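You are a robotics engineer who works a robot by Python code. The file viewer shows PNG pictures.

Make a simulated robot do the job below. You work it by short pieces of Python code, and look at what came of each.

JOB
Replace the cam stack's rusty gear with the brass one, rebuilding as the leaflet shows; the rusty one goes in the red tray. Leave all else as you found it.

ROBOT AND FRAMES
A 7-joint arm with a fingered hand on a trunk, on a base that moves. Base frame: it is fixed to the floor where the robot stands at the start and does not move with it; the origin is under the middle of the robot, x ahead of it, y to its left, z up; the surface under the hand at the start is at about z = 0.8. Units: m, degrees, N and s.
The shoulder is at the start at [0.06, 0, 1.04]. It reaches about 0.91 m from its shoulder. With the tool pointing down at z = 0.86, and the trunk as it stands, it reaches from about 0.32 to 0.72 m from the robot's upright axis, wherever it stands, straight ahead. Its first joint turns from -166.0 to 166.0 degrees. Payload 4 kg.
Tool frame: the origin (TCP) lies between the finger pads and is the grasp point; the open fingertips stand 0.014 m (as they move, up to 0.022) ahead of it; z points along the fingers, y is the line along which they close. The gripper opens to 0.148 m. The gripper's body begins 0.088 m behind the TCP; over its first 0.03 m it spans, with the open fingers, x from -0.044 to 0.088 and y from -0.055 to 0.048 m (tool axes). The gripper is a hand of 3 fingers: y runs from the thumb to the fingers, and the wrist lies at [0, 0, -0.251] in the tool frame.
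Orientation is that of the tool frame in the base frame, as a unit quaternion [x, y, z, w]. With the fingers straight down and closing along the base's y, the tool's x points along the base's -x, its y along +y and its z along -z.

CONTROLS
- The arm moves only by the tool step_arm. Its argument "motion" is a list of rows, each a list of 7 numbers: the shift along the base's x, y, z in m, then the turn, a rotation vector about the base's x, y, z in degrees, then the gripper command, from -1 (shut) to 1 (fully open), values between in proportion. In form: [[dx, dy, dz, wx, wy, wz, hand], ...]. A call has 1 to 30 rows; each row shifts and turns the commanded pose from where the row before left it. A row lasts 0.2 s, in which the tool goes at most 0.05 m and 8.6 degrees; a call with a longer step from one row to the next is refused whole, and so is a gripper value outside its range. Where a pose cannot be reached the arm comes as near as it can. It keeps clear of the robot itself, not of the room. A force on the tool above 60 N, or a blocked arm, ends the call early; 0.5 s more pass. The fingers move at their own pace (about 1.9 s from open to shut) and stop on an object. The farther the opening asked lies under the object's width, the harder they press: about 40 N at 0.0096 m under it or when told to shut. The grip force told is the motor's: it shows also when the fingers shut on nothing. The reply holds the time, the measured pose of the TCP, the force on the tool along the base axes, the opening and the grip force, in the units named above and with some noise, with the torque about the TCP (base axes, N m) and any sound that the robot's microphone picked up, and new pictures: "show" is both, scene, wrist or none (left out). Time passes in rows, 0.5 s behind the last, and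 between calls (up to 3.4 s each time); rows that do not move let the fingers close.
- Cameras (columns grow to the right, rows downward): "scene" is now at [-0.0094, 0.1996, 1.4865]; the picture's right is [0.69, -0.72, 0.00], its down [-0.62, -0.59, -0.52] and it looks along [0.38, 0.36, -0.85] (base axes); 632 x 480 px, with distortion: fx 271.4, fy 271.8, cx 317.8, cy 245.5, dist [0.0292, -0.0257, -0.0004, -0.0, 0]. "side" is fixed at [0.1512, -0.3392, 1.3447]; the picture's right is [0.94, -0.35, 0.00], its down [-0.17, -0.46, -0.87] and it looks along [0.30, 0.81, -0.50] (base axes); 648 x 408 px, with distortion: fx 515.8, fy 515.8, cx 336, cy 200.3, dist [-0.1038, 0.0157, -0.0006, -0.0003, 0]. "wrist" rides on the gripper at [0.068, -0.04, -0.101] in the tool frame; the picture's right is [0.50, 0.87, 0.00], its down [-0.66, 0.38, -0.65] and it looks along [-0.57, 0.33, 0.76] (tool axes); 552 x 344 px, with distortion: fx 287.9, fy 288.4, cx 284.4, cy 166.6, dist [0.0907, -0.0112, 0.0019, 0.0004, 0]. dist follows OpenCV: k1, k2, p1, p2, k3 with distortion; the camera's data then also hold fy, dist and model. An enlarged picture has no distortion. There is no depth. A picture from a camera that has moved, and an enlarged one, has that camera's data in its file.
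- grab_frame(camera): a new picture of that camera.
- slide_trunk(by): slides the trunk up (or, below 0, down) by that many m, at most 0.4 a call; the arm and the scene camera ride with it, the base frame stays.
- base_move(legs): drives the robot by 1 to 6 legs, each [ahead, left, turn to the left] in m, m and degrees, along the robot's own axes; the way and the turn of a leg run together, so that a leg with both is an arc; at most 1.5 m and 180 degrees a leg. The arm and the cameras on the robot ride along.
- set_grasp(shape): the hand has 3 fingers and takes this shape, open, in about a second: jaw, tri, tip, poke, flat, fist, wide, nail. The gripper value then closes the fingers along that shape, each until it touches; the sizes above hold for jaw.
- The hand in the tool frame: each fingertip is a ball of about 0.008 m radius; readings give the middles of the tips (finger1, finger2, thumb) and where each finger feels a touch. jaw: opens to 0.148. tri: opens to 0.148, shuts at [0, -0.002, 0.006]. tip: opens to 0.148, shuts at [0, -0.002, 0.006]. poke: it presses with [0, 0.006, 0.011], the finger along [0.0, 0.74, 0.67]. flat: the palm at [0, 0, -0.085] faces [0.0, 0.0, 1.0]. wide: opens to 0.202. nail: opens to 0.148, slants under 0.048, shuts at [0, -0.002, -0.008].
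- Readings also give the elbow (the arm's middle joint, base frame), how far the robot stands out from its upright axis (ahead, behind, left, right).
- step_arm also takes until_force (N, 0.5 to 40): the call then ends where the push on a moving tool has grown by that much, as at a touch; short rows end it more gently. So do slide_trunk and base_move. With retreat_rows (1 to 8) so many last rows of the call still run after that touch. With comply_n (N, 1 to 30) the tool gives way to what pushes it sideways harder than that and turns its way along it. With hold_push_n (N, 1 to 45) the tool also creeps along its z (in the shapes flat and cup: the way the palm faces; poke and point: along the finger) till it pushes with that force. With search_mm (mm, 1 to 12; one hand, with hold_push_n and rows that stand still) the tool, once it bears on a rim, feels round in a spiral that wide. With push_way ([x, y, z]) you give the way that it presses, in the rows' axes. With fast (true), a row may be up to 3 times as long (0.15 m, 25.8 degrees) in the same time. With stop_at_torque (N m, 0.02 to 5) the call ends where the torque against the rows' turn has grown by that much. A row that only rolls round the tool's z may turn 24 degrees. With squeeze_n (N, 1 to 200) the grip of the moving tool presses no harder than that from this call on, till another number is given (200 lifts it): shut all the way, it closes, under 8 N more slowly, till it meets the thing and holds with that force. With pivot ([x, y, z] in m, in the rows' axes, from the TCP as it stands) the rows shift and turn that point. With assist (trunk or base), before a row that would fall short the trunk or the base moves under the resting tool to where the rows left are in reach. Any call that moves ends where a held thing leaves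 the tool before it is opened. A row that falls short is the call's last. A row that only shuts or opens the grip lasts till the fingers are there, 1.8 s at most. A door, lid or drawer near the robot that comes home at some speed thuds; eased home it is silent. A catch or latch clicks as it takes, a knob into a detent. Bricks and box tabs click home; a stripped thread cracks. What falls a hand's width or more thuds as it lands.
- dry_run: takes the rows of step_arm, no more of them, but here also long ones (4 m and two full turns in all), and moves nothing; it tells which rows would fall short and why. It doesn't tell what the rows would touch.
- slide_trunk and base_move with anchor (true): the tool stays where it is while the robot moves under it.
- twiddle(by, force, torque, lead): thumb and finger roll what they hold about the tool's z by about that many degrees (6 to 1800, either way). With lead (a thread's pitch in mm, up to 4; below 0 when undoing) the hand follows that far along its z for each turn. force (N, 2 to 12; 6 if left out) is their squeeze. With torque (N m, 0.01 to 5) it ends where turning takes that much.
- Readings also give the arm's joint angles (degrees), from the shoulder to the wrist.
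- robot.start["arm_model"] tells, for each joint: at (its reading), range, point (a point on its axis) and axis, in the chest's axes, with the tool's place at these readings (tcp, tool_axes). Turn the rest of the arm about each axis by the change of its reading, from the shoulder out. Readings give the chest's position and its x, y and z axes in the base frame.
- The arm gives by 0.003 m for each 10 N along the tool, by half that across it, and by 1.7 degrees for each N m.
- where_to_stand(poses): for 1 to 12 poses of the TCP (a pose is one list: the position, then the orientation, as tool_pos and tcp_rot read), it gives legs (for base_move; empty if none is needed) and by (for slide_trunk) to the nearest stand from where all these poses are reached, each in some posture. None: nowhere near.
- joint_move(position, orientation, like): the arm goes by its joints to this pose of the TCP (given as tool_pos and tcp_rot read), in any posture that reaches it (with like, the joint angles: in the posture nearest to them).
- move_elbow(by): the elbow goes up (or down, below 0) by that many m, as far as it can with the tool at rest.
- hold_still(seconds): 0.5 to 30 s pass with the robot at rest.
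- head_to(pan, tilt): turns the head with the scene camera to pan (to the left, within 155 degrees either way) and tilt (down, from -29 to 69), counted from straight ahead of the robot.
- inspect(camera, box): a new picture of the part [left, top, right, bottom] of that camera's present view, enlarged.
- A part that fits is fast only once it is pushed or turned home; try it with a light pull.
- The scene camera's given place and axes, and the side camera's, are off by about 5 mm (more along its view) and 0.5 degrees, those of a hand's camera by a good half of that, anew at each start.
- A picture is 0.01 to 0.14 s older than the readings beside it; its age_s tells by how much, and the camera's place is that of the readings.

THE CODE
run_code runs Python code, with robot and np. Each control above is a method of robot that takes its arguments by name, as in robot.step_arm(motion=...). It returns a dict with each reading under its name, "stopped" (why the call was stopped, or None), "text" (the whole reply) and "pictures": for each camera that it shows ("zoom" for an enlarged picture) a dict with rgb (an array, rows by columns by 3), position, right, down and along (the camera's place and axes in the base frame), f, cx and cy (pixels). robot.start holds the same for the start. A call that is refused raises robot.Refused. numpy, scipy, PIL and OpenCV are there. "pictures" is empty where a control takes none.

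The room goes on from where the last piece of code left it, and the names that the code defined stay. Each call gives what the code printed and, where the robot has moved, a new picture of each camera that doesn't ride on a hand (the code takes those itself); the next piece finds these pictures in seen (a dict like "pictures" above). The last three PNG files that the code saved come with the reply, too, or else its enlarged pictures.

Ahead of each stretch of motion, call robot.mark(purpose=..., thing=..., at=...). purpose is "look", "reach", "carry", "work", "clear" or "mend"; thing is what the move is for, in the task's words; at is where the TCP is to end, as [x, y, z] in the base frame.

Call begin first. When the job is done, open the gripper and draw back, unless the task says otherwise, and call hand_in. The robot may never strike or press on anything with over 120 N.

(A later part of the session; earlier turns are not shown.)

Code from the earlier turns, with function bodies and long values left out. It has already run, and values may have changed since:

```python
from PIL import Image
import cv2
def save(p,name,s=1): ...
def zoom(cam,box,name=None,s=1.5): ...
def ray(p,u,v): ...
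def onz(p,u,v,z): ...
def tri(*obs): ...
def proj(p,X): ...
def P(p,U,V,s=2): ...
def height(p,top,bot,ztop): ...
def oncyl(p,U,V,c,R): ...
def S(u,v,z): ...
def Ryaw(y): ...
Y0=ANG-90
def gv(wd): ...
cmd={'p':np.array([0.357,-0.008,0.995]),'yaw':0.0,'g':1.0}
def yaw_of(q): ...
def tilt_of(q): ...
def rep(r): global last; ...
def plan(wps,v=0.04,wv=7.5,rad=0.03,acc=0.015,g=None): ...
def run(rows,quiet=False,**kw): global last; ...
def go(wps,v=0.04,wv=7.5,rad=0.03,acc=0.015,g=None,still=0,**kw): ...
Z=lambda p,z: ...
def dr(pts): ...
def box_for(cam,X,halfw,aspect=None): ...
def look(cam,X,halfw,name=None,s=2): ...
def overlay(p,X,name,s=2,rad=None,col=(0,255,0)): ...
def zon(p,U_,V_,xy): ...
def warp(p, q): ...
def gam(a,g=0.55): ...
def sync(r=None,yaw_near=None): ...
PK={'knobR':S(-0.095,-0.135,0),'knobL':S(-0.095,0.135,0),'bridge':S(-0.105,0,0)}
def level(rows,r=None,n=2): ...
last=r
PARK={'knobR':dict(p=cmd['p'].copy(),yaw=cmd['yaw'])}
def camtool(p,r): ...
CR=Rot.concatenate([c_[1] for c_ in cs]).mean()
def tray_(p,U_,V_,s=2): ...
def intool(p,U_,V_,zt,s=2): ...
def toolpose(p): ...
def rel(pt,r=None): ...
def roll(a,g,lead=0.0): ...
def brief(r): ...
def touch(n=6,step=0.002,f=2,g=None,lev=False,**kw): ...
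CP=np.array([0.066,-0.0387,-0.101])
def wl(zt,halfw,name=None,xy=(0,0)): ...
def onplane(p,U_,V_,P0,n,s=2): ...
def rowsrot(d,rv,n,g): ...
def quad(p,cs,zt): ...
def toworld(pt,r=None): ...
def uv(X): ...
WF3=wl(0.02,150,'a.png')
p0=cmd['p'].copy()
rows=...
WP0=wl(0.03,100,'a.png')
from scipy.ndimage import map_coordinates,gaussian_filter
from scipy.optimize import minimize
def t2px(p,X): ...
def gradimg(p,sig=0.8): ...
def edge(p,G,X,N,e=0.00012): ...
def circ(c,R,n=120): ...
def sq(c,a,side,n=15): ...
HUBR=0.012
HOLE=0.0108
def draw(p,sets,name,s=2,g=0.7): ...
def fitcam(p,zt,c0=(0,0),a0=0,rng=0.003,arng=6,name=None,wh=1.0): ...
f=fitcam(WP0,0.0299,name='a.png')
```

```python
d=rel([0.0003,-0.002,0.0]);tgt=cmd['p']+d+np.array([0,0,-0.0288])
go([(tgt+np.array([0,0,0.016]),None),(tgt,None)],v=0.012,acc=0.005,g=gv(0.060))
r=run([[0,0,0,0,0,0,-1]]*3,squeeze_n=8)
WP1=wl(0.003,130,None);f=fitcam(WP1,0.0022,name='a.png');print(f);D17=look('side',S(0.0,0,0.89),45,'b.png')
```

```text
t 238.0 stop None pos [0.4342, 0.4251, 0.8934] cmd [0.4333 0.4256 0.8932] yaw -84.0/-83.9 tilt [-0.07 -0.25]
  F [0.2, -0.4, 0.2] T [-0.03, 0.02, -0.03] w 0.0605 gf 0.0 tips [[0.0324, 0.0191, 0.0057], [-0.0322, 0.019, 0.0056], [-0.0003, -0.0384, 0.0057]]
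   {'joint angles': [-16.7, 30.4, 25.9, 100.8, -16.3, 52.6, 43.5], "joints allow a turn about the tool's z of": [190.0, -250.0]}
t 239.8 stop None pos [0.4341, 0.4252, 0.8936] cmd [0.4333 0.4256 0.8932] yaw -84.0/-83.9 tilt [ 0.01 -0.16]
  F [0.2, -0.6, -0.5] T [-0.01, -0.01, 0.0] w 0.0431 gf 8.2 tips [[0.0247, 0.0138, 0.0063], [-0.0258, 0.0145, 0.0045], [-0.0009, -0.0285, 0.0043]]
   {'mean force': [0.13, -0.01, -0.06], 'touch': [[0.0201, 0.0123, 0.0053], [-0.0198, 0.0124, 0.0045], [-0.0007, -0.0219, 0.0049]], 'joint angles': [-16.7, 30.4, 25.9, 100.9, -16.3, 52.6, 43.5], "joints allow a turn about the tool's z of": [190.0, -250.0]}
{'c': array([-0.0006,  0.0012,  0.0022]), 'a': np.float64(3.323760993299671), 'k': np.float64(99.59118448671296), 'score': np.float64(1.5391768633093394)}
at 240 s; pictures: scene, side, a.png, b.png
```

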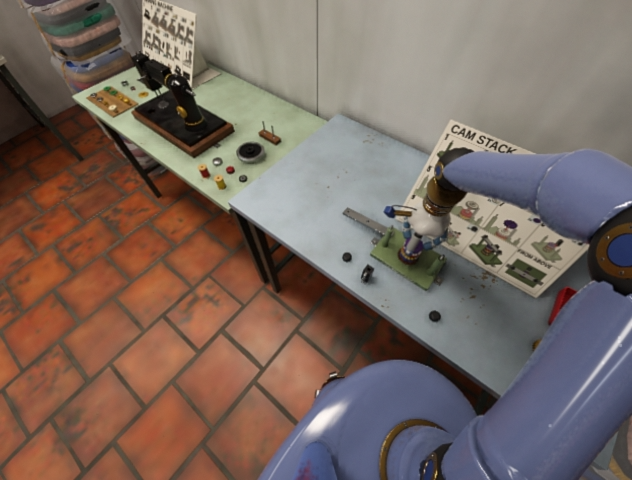

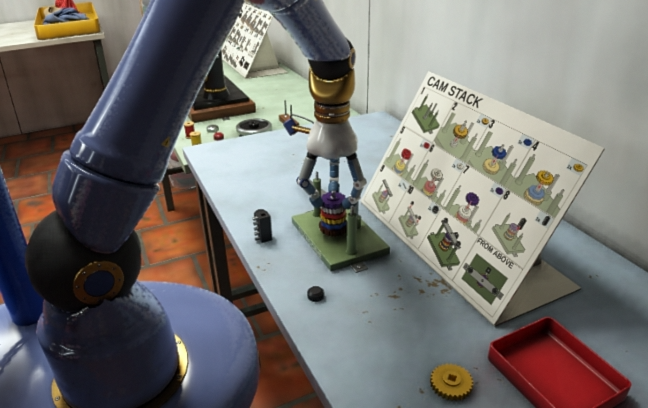

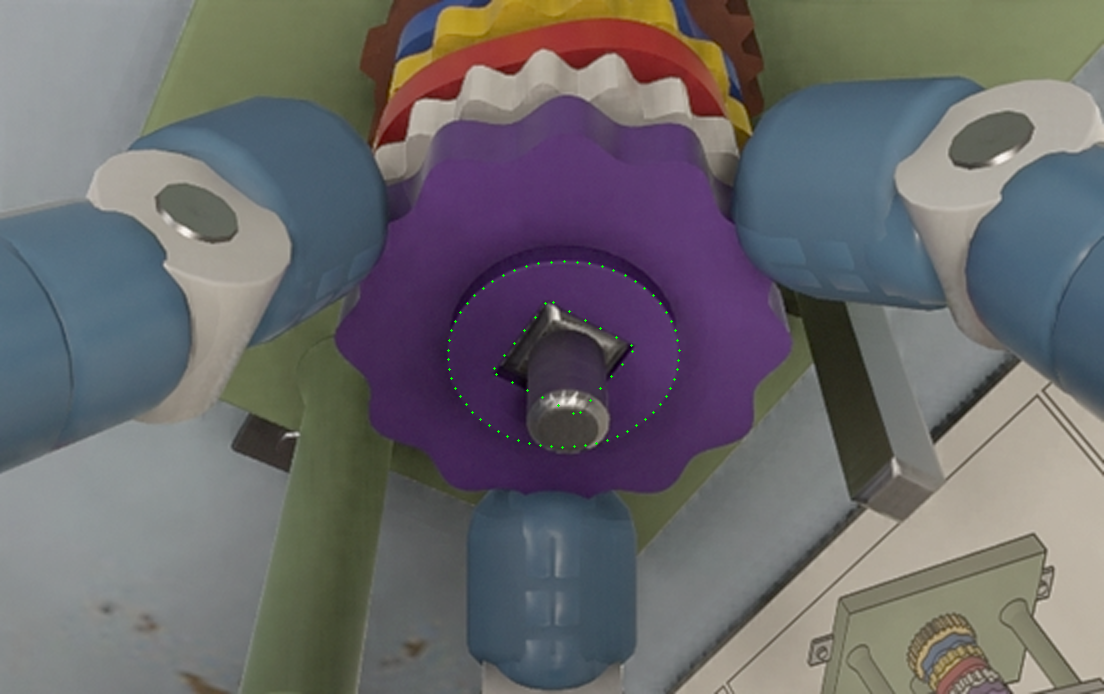

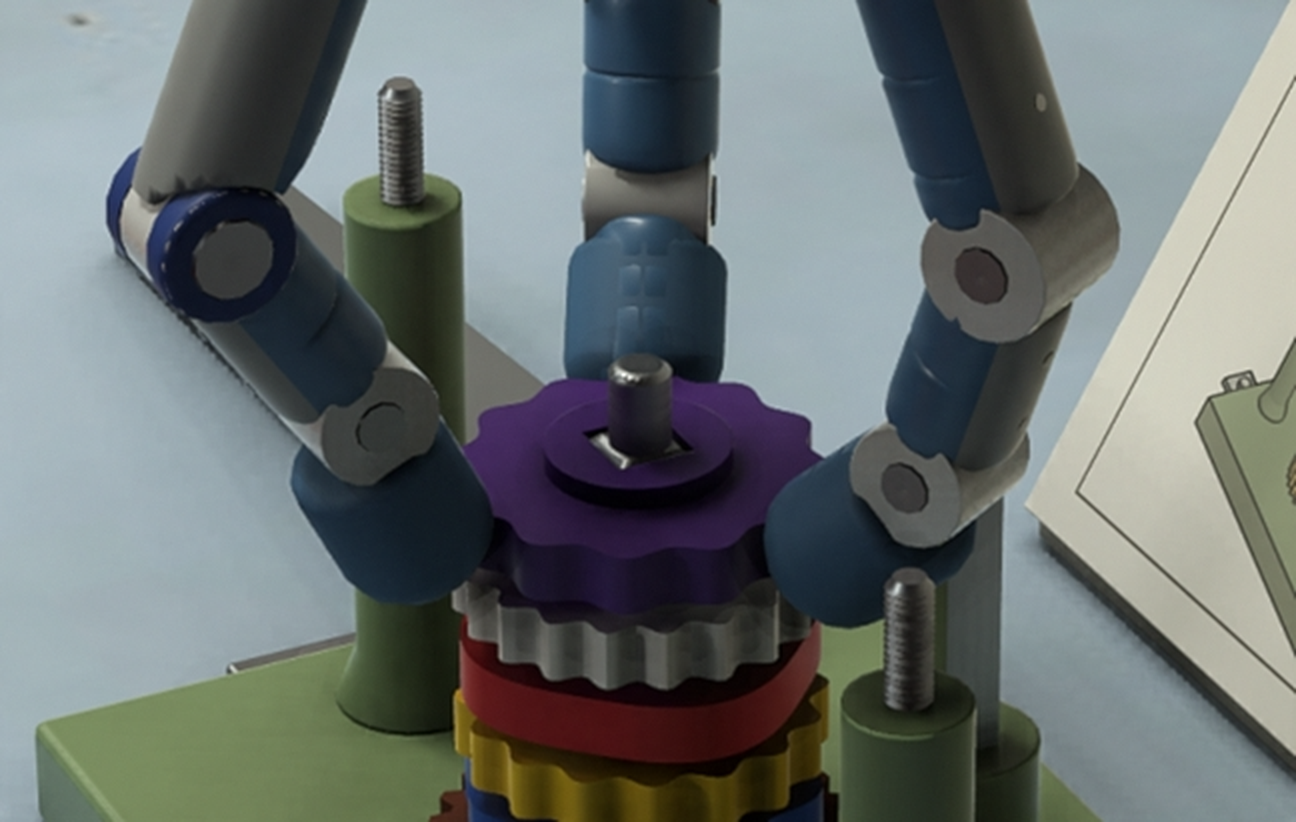

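```python
CAM={'purple':dict(grip_r=last,grip_cmd=cmd['p'].copy(),grip_fit=f,grip_pic=WP1)}
PK['purple']=S(-0.105,-0.04,0)
robot.mark(purpose='carry',thing='purple cam',at=[*map(float,PK['purple'][:2]),0.8145])
r=run([[0,0,0.003,0,0,0,-1]]+[[0,0,0.005,0,0,0,-1]]*6,until_force=5)
WP2=wl(0.003,130,None);f=fitcam(WP2,0.0022,name='a.png');print(f);D18=look('side',S(0.0,0,0.90),45,'b.png')
CAM['purple'].update(up_fit=f,up_pic=WP2,up_r=r)
```

```text
t 241.6 stop None pos [0.4335, 0.4238, 0.9283] cmd [0.4333 0.4256 0.9262] yaw -84.0/-83.9 tilt [ 0.01 -0.16]
  F [0.4, 0.4, -0.2] T [0.0, 0.0, 0.0] w 0.0431 gf 8.1 tips [[0.0249, 0.0144, 0.0062], [-0.0244, 0.0141, 0.0043], [-0.0009, -0.0285, 0.0043]]
   {'touch': [[0.0213, 0.0122, 0.0051], [-0.0194, 0.0136, 0.0049], [-0.0004, -0.0216, 0.0051]], 'joint angles': [-15.9, 27.3, 26.8, 98.9, -14.4, 57.3, 42.0], "joints allow a turn about the tool's z of": [190.0, -250.0]}
{'c': array([-0.0006,  0.0013,  0.0022]), 'a': np.float64(0.15866959383278795), 'k': np.float64(99.91967628689449), 'score': np.float64(1.7155206378170402)}
at 242 s; pictures: scene, side, a.png, b.png
```

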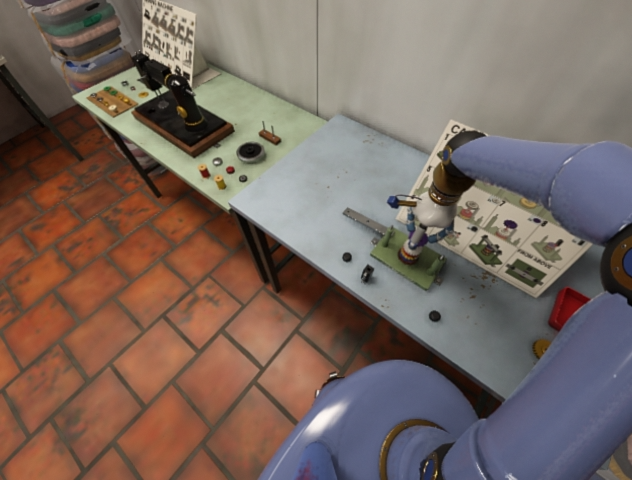

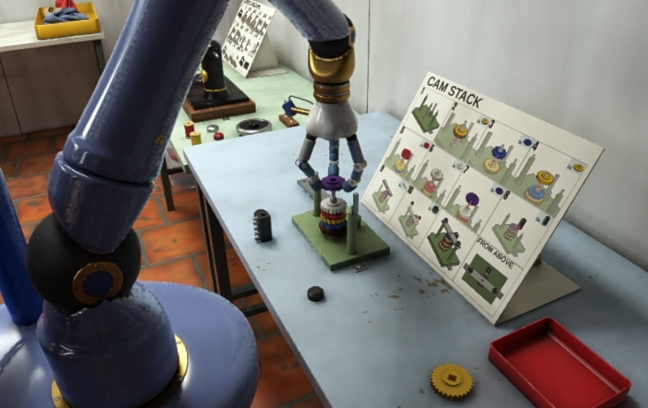

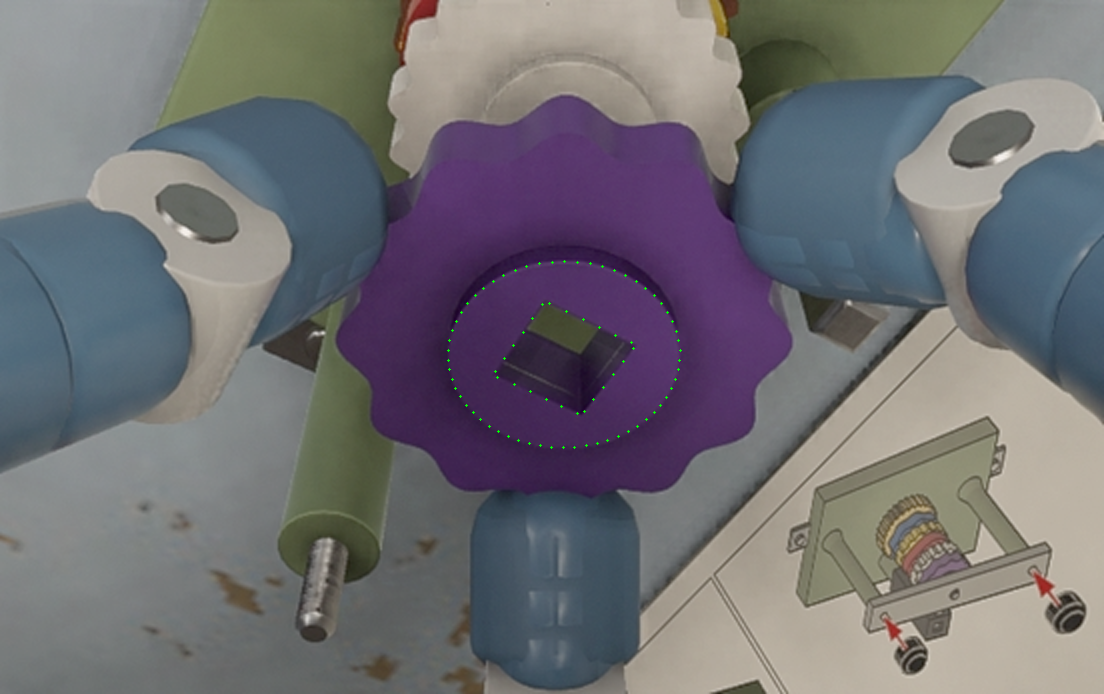

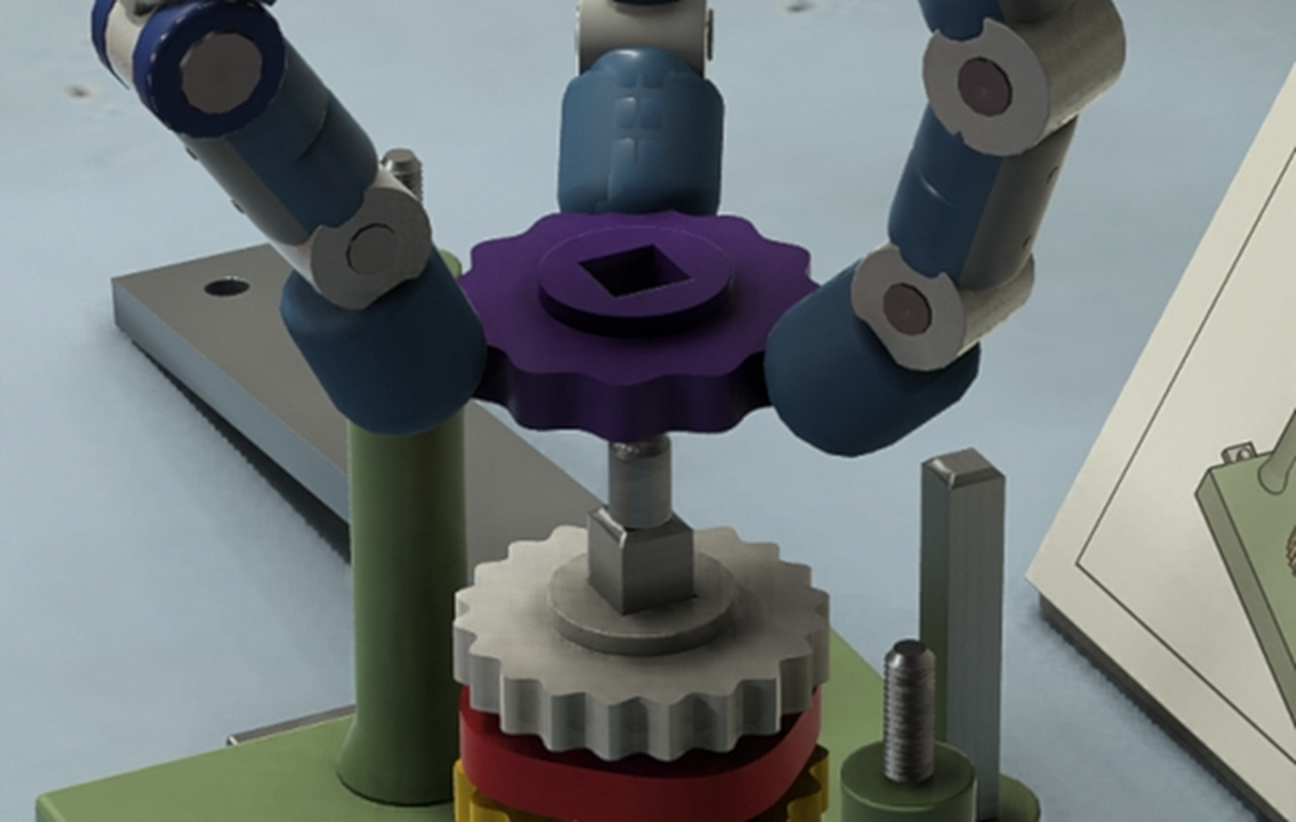

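```python
def park(name,zc=0.945,ztouch=0.8145):
    p0=cmd['p'].copy();tg=PK[name]
    go([(Z(p0,zc+0.01),None),(Z(tg,zc),None),(Z(tg,ztouch+0.006),None)],g=-1,rad=0.035,quiet=True)
    r=touch(6,f=2)
    sync();pic=wl(0.003,130,None);f=fitcam(pic,0.0022,name='a.png');print(f)
    CAM[name].update(park_p=np.array(r['tool_pos']),park_yaw=cmd['yaw'],park_fit=f,park_pic=pic)
sync()
park('purple')
look('side',Z(PK['purple'],0.815),45,'b.png');
```

```text
t 245.2 stop stopped in row 4: the force on the tool changed by as much as was asked; the commanded pose now lies on the row's line, as far along as the tool got pos [0.3355, 0.3765, 0.8149] cmd [0.3348 0.3752 0.8085] yaw -84.0/-84.0 tilt [ 0.01 -0.16]
  F [0.5, 1.4, 1.3] T [0.03, -0.04, 0.0] w 0.0432 gf 7.8 tips [[0.0246, 0.0157, 0.0055], [-0.0244, 0.0141, 0.0043], [-0.0009, -0.0285, 0.0043]]
   {'touch': [[0.0206, 0.0131, 0.0069], [-0.0203, 0.0129, 0.0046], [-0.0002, -0.0225, 0.0054]], 'joint angles': [-18.2, 26.0, 24.4, 127.4, -21.1, 30.4, 52.8], "joints allow a turn about the tool's z of": [200.0, -270.0], 'stopped in row 4': "the force on the tool changed by as much as was asked; the commanded pose now lies on the row's line, as far along as the tool got"}
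{'c': array([-0.0007,  0.0015,  0.0022]), 'a': np.float64(0.8900927412805189), 'k': np.float64(99.87359269159575), 'score': np.float64(1.6977121128193855)}
at 245 s; pictures: scene, side, a.png, b.png
```

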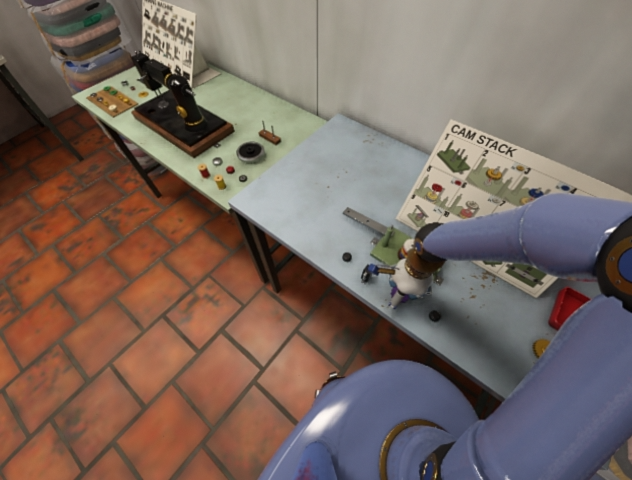

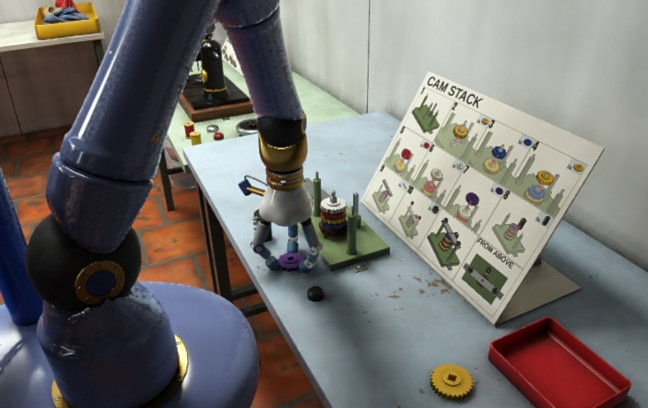

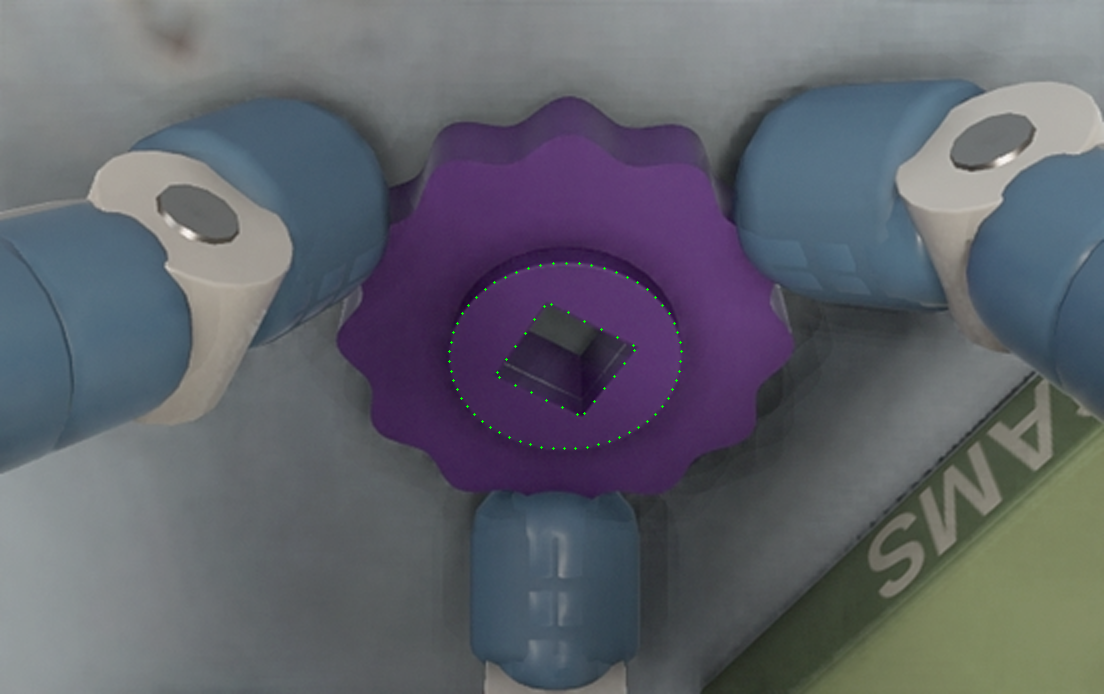

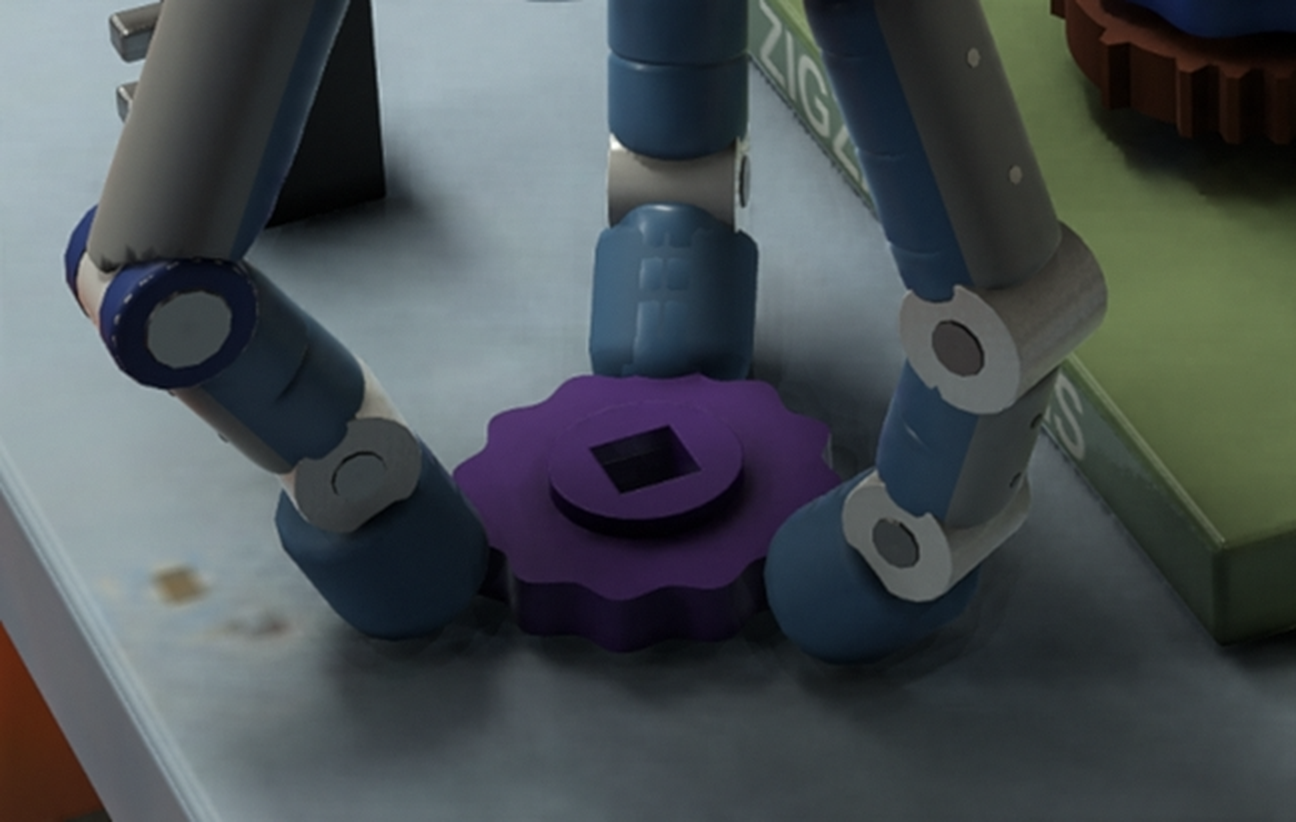

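```python
def release(name,wd=0.060):
    robot.mark(purpose='clear',thing=name+' cam' if name in CAM and name not in('rusty','brass') else name+' gear',at=[*map(float,cmd['p'][:2]),0.93])
    r=run([[0,0,0,0,0,0,gv(wd)]],quiet=True)
    pic=wl(0.003,130,None);f=fitcam(pic,0.004);print('released',r['tool_pos'],f)
    CAM[name].update(rel_fit=f,rel_pic=pic,rel_r=r)
def to_stack(name,z,wd=0.060,yaw=None):
    p0=cmd['p'].copy();yaw=YC if yaw is None else yaw
    robot.mark(purpose='reach',thing=name+(' gear' if name=='rusty' else ' cam'),at=[*map(float,S(0,0,z))])
    go([(Z(p0,0.95),None),(S(0,0,0.95),yaw),(S(0,0,z),yaw)],g=gv(wd),rad=0.03,acc=0.012)
    pic=wl(0.003,130,None);f=fitcam(pic,0.003,name='a.png');print(f);return f,pic
YC=-84.0
O=np.array([0.4348,0.4253,0])
release('purple')
ZG={'white':0.8937-0.011,'red':0.8937-0.022,'yellow':0.8937-0.033,'blue':0.8937-0.044}
f,pic=to_stack('white',ZG['white'])
look('side',S(0,0,0.885),45,'b.png');look('scene',Z(PK['purple'],0.81),30,'c.png');
```

```text
released [0.3353, 0.3764, 0.815] {'c': array([-0.0007,  0.0008,  0.004 ]), 'a': np.float64(0.08575193305629512), 'k': np.float64(99.15175500856495), 'score': np.float64(1.7386270338376977)}
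t 249.5 stop None pos [0.4352, 0.425, 0.8825] cmd [0.4348 0.4253 0.8827] yaw -84.0/-84.0 tilt [-0.16 -0.01]
  F [0.4, -0.2, 0.1] T [-0.04, -0.02, 0.04] w 0.0604 gf 0.0 tips [[0.0328, 0.0192, 0.0064], [-0.0328, 0.0194, 0.0062], [-0.0003, -0.037, 0.0048]]
   {'joint angles': [-16.5, 31.6, 26.0, 101.1, -16.9, 51.4, 43.9], "joints allow a turn about the tool's z of": [190.0, -250.0]}
{'c': array([-0.0005,  0.0006,  0.003 ]), 'a': np.float64(-0.29471364579668236), 'k': np.float64(99.71895834099828), 'score': np.float64(1.501506722429545)}
at 250 s; pictures: scene, side, a.png, b.png, c.png
```

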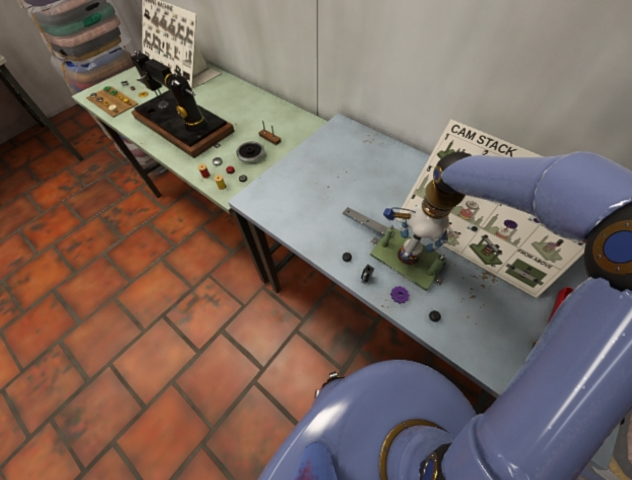

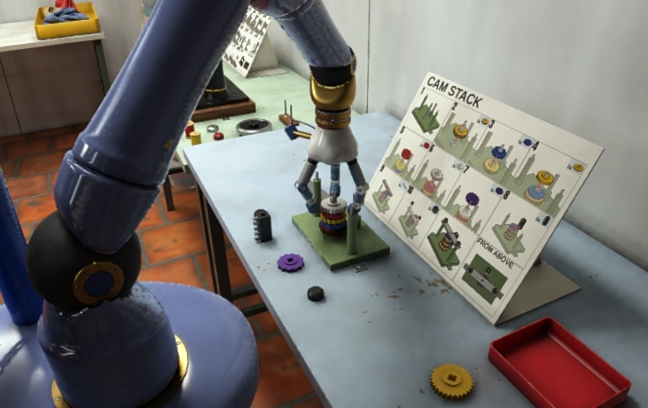

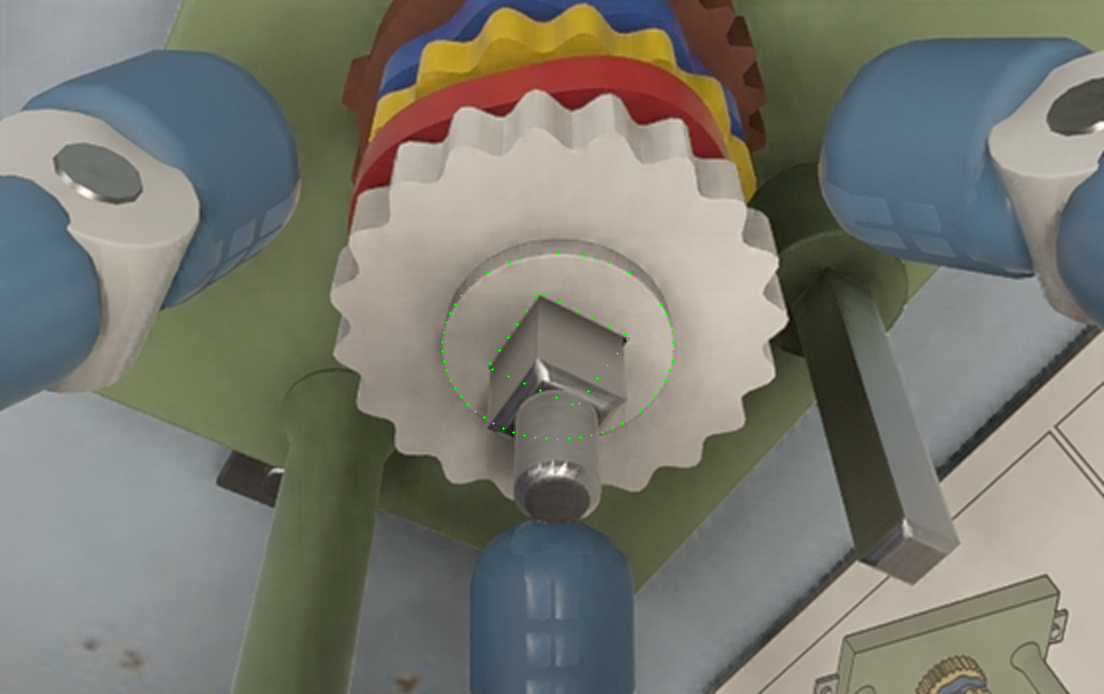

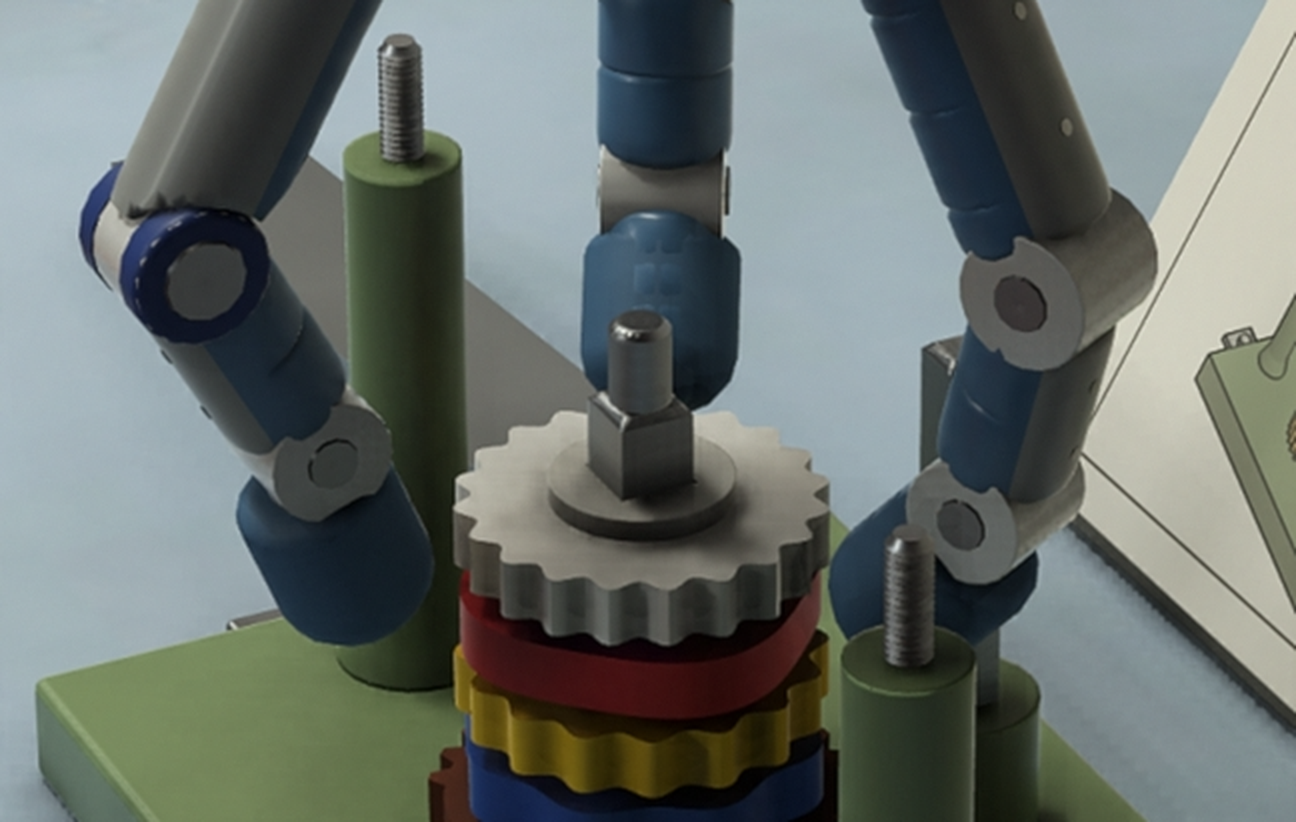

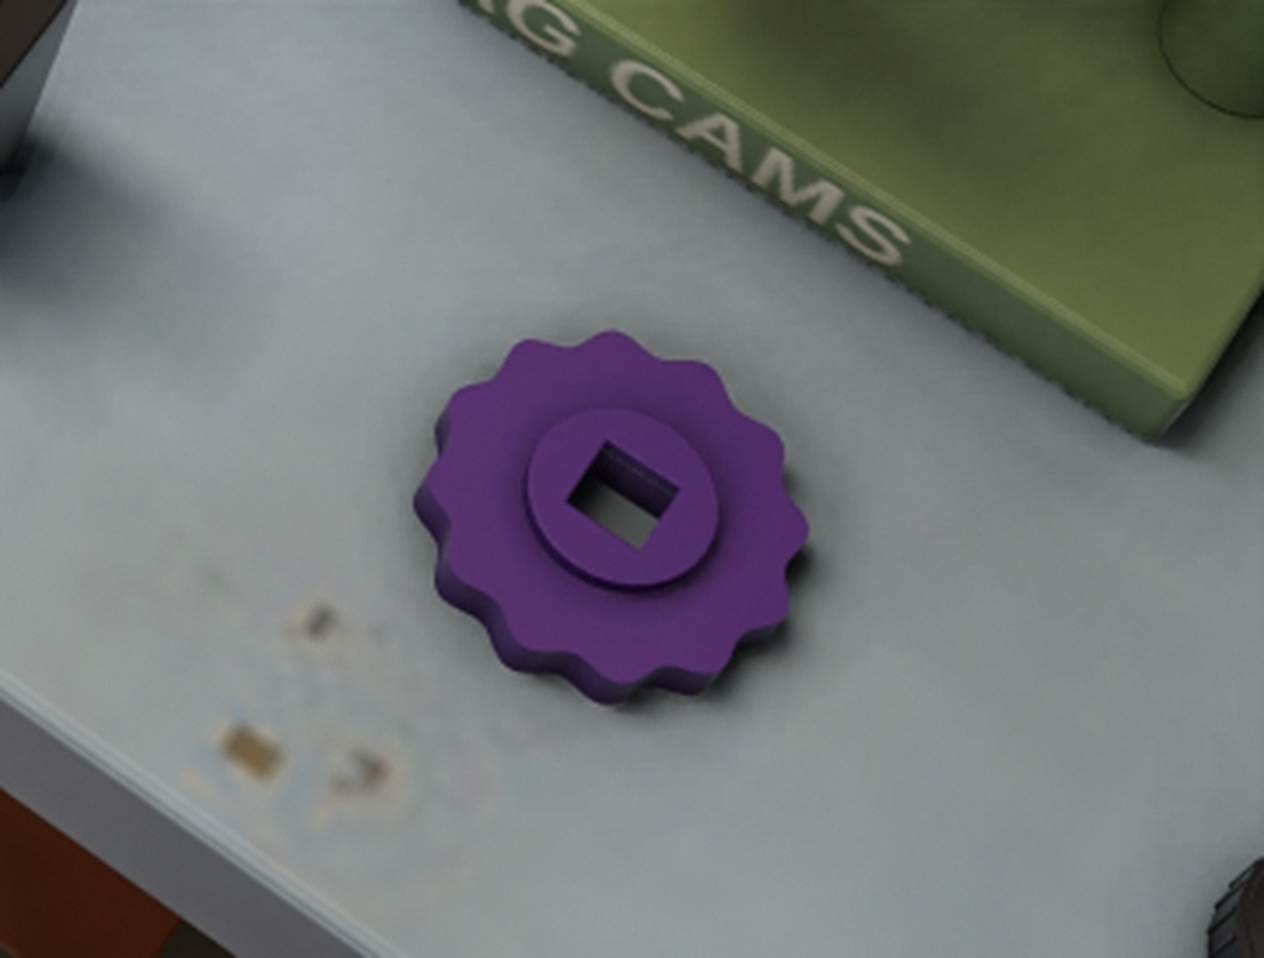

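```python
PK.update(white=S(-0.06,-0.292,0),red=S(0.02,-0.25,0),yellow=S(-0.06,-0.205,0),blue=S(0.02,-0.165,0))
def grip_lift(name,dz=0.0,sq_=8,ztop=0.929):
    r=run([[0,0,dz,0,0,0,cmd['g']],[0,0,0,0,0,0,-1],[0,0,0,0,0,0,-1]] if dz else [[0,0,0,0,0,0,-1]]*2,squeeze_n=sq_)
    pic=wl(0.003,130,None);f=fitcam(pic,0.004);print('gripped',f)
    CAM[name]=dict(grip_r=r,grip_cmd=cmd['p'].copy(),grip_fit=f,grip_pic=pic)
    robot.mark(purpose='carry',thing=name+(' gear' if name=='rusty' else ' cam'),at=[*map(float,PK[name][:2]),0.815])
    n=int(np.ceil((ztop-cmd['p'][2]-0.003)/0.005))
    r=run([[0,0,0.003,0,0,0,-1]]+[[0,0,0.005,0,0,0,-1]]*n,until_force=5)
    pic=wl(0.003,130,None);f=fitcam(pic,0.004,name='a.png');print('up',f)
    CAM[name].update(up_fit=f,up_pic=pic,up_r=r)
    CAM[name]['side']=look('side',S(0,0,0.90),45,'b.png')
grip_lift('white',0.0015)
```

```text
t 251.1 stop None pos [0.4358, 0.4243, 0.8848] cmd [0.4348 0.4253 0.8842] yaw -84.0/-84.0 tilt [-0.16 -0.01]
  F [-0.1, 0.1, 1.3] T [-0.06, 0.0, -0.02] w 0.042 gf 8.1 tips [[0.0267, 0.0146, 0.006], [-0.0245, 0.0147, 0.0051], [-0.0002, -0.0284, 0.006]]
   {'mean force': [-0.38, -0.13, 0.19], 'touch': [[0.0204, 0.012, 0.0071], [-0.0182, 0.0127, 0.007], [0.0003, -0.023, 0.0073]], 'joint angles': [-16.3, 31.3, 26.0, 101.1, -16.8, 51.5, 43.6], "joints allow a turn about the tool's z of": [190.0, -250.0]}
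gripped {'c': array([0.0009, 0.0002, 0.004 ]), 'a': np.float64(-0.10003054746921433), 'k': np.float64(99.48630582814445), 'score': np.float64(1.5672076895111327)}
t 253.6 stop None pos [0.4345, 0.426, 0.9323] cmd [0.4348 0.4253 0.9322] yaw -84.0/-84.0 tilt [-0.16 -0.01]
  F [-1.7, -0.7, 0.3] T [-0.02, -0.02, -0.01] w 0.0412 gf 7.8 tips [[0.0267, 0.0146, 0.006], [-0.0245, 0.0147, 0.0051], [-0.0002, -0.0284, 0.006]]
   {'touch': [[0.0209, 0.0114, 0.007], [-0.0193, 0.0112, 0.0073], [0.0008, -0.0236, 0.0081]], 'joint angles': [-15.4, 27.2, 27.3, 98.1, -14.1, 58.3, 41.7], "joints allow a turn about the tool's z of": [190.0, -250.0]}
up {'c': array([0.0009, 0.0001, 0.004 ]), 'a': np.float64(0.10565098592699457), 'k': np.float64(99.80198949648818), 'score': np.float64(2.291708819722917)}
at 254 s; pictures: scene, side, a.png, b.png
```

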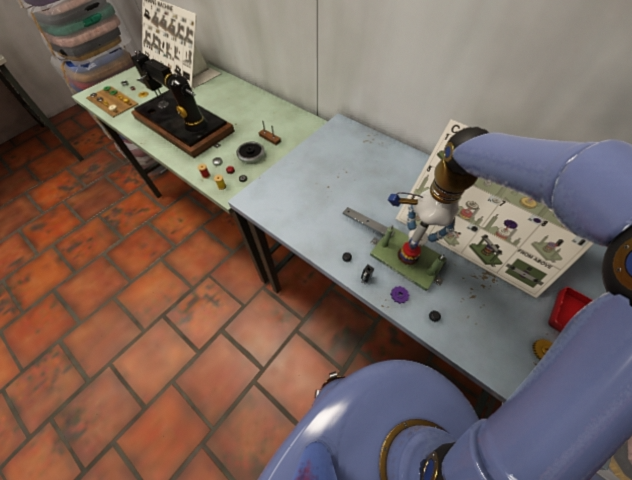

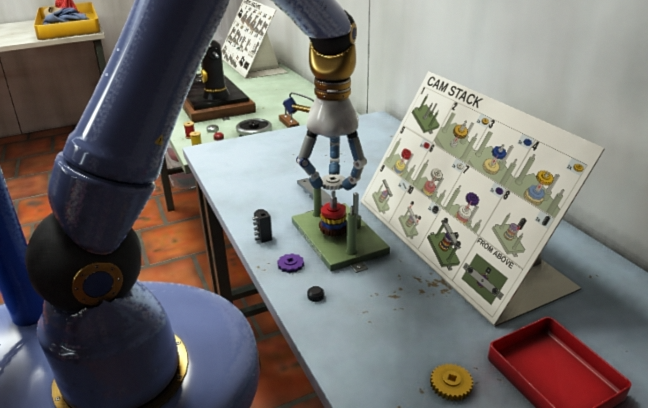

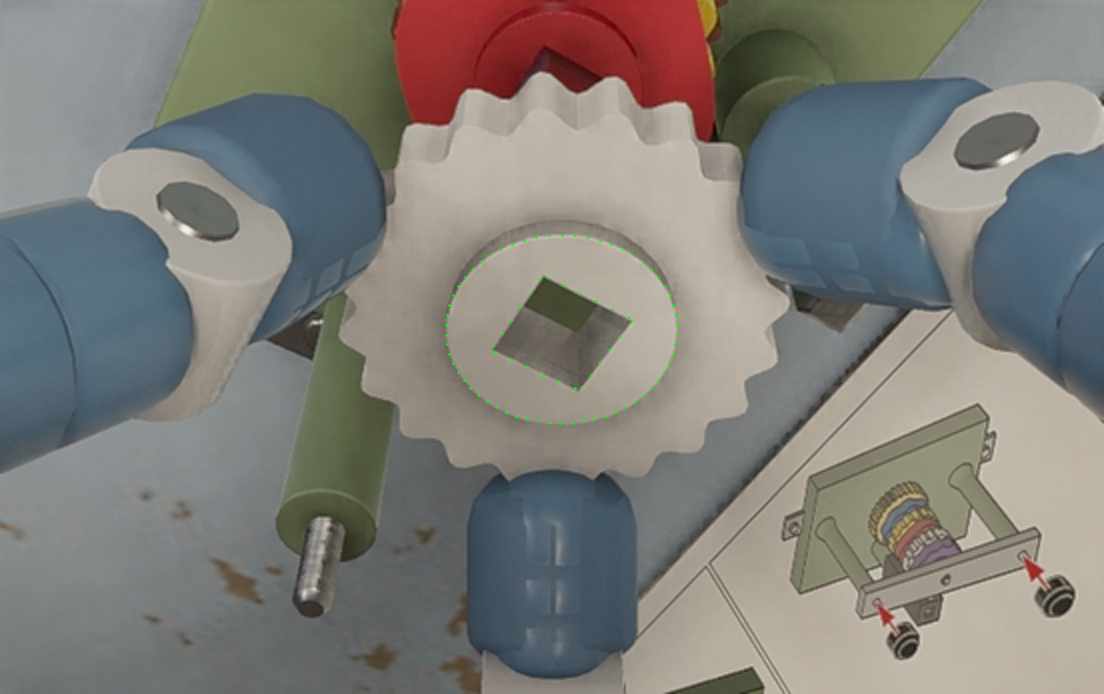

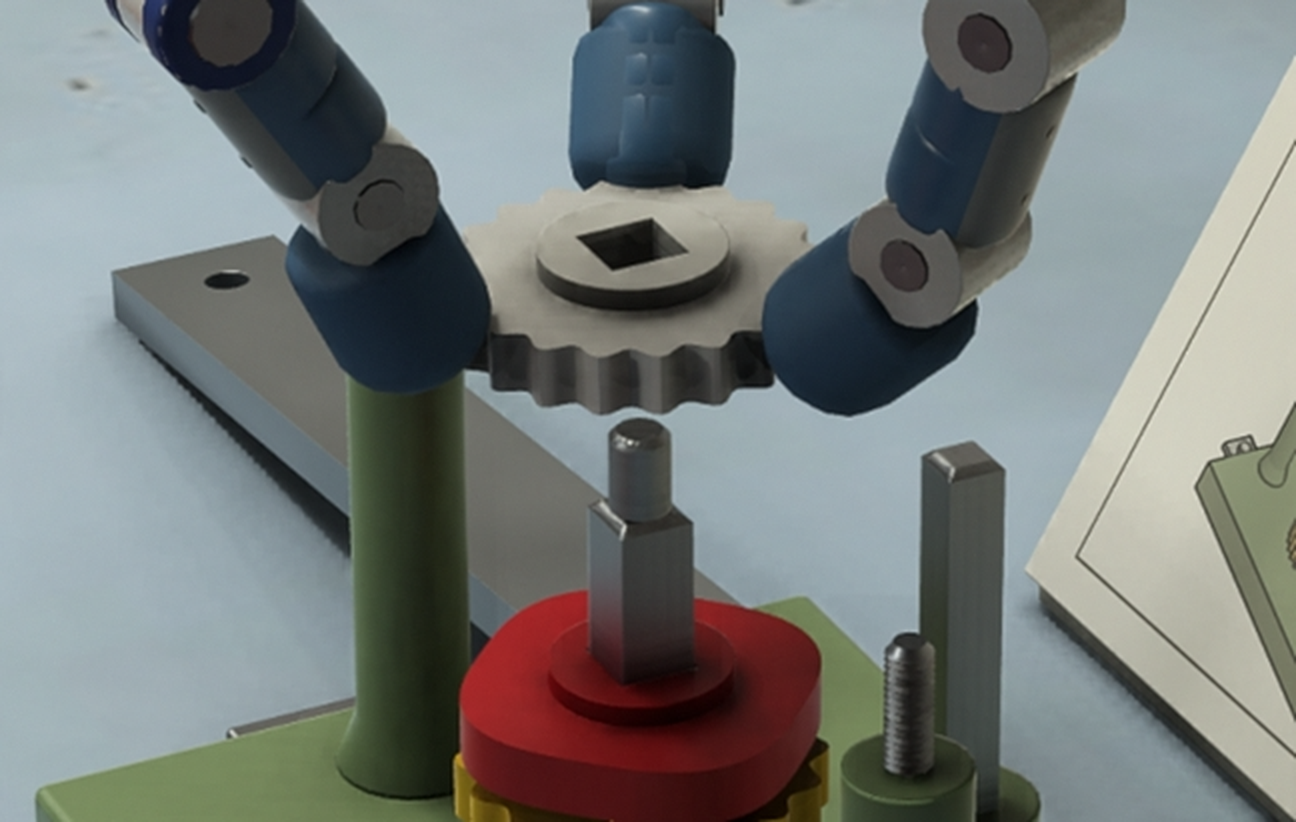

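```python
park('white');release('white')
for k in ZG: ZG[k]+=0.001
f,pic=to_stack('red',ZG['red'])
look('side',S(0,0,0.875),45,'b.png');
```

```text
t 257.6 stop stopped in row 1: the held thing left the tool; the commanded pose is now the measured one pos [0.4061, 0.129, 0.8233] cmd [0.4044 0.1288 0.8085] yaw -84.0/-84.0 tilt [0. 0.]
  F [-1.3, -0.8, 7.4] T [0.02, 0.07, -0.02] w 0.0176 gf 0.1 tips [[0.0147, 0.0081, 0.0065], [-0.0128, 0.0085, 0.0059], [-0.0002, -0.0175, 0.0064]]
   {'touch': [[0.0133, 0.0074, 0.0147], [-0.0107, 0.0081, 0.0152], [-0.0004, -0.0173, 0.0131]], 'joint angles': [17.3, 22.4, 15.5, 129.5, -11.9, 29.6, 1.6], "joints allow a turn about the tool's z of": [240.0, -220.0], 'stopped in row 1': 'the held thing left the tool; the commanded pose is now the measured one'}
{'c': array([0.0033, 0.001 , 0.0022]), 'a': np.float64(-6.151040604470506), 'k': np.float64(99.78633695824112), 'score': np.float64(0.49251927901945364)}
released [0.4059, 0.129, 0.8237] {'c': array([ 0.0015, -0.0028,  0.004 ]), 'a': np.float64(-12.441460161984402), 'k': np.float64(93.86443365305334), 'score': np.float64(0.1871564783996491)}
t 263.1 stop None pos [0.434, 0.4262, 0.8715] cmd [0.4348 0.4253 0.8727] yaw -84.2/-84.0 tilt [-0.16 -0.01]
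  F [-0.8, 0.6, -0.4] T [0.02, 0.0, -0.01] w 0.0594 gf 0.0 tips [[0.0329, 0.0194, 0.0062], [-0.0324, 0.0184, 0.0068], [-0.0002, -0.0382, 0.0066]]
   {'joint angles': [-15.6, 32.9, 27.3, 101.9, -18.9, 49.9, 45.6], "joints allow a turn about the tool's z of": [190.0, -250.0]}
{'c': array([-0.0012,  0.0023,  0.003 ]), 'a': np.float64(0.29416777390127635), 'k': np.float64(100.08700714366117), 'score': np.float64(1.2701392042027138)}
at 263 s; pictures: scene, side, a.png, b.png
```

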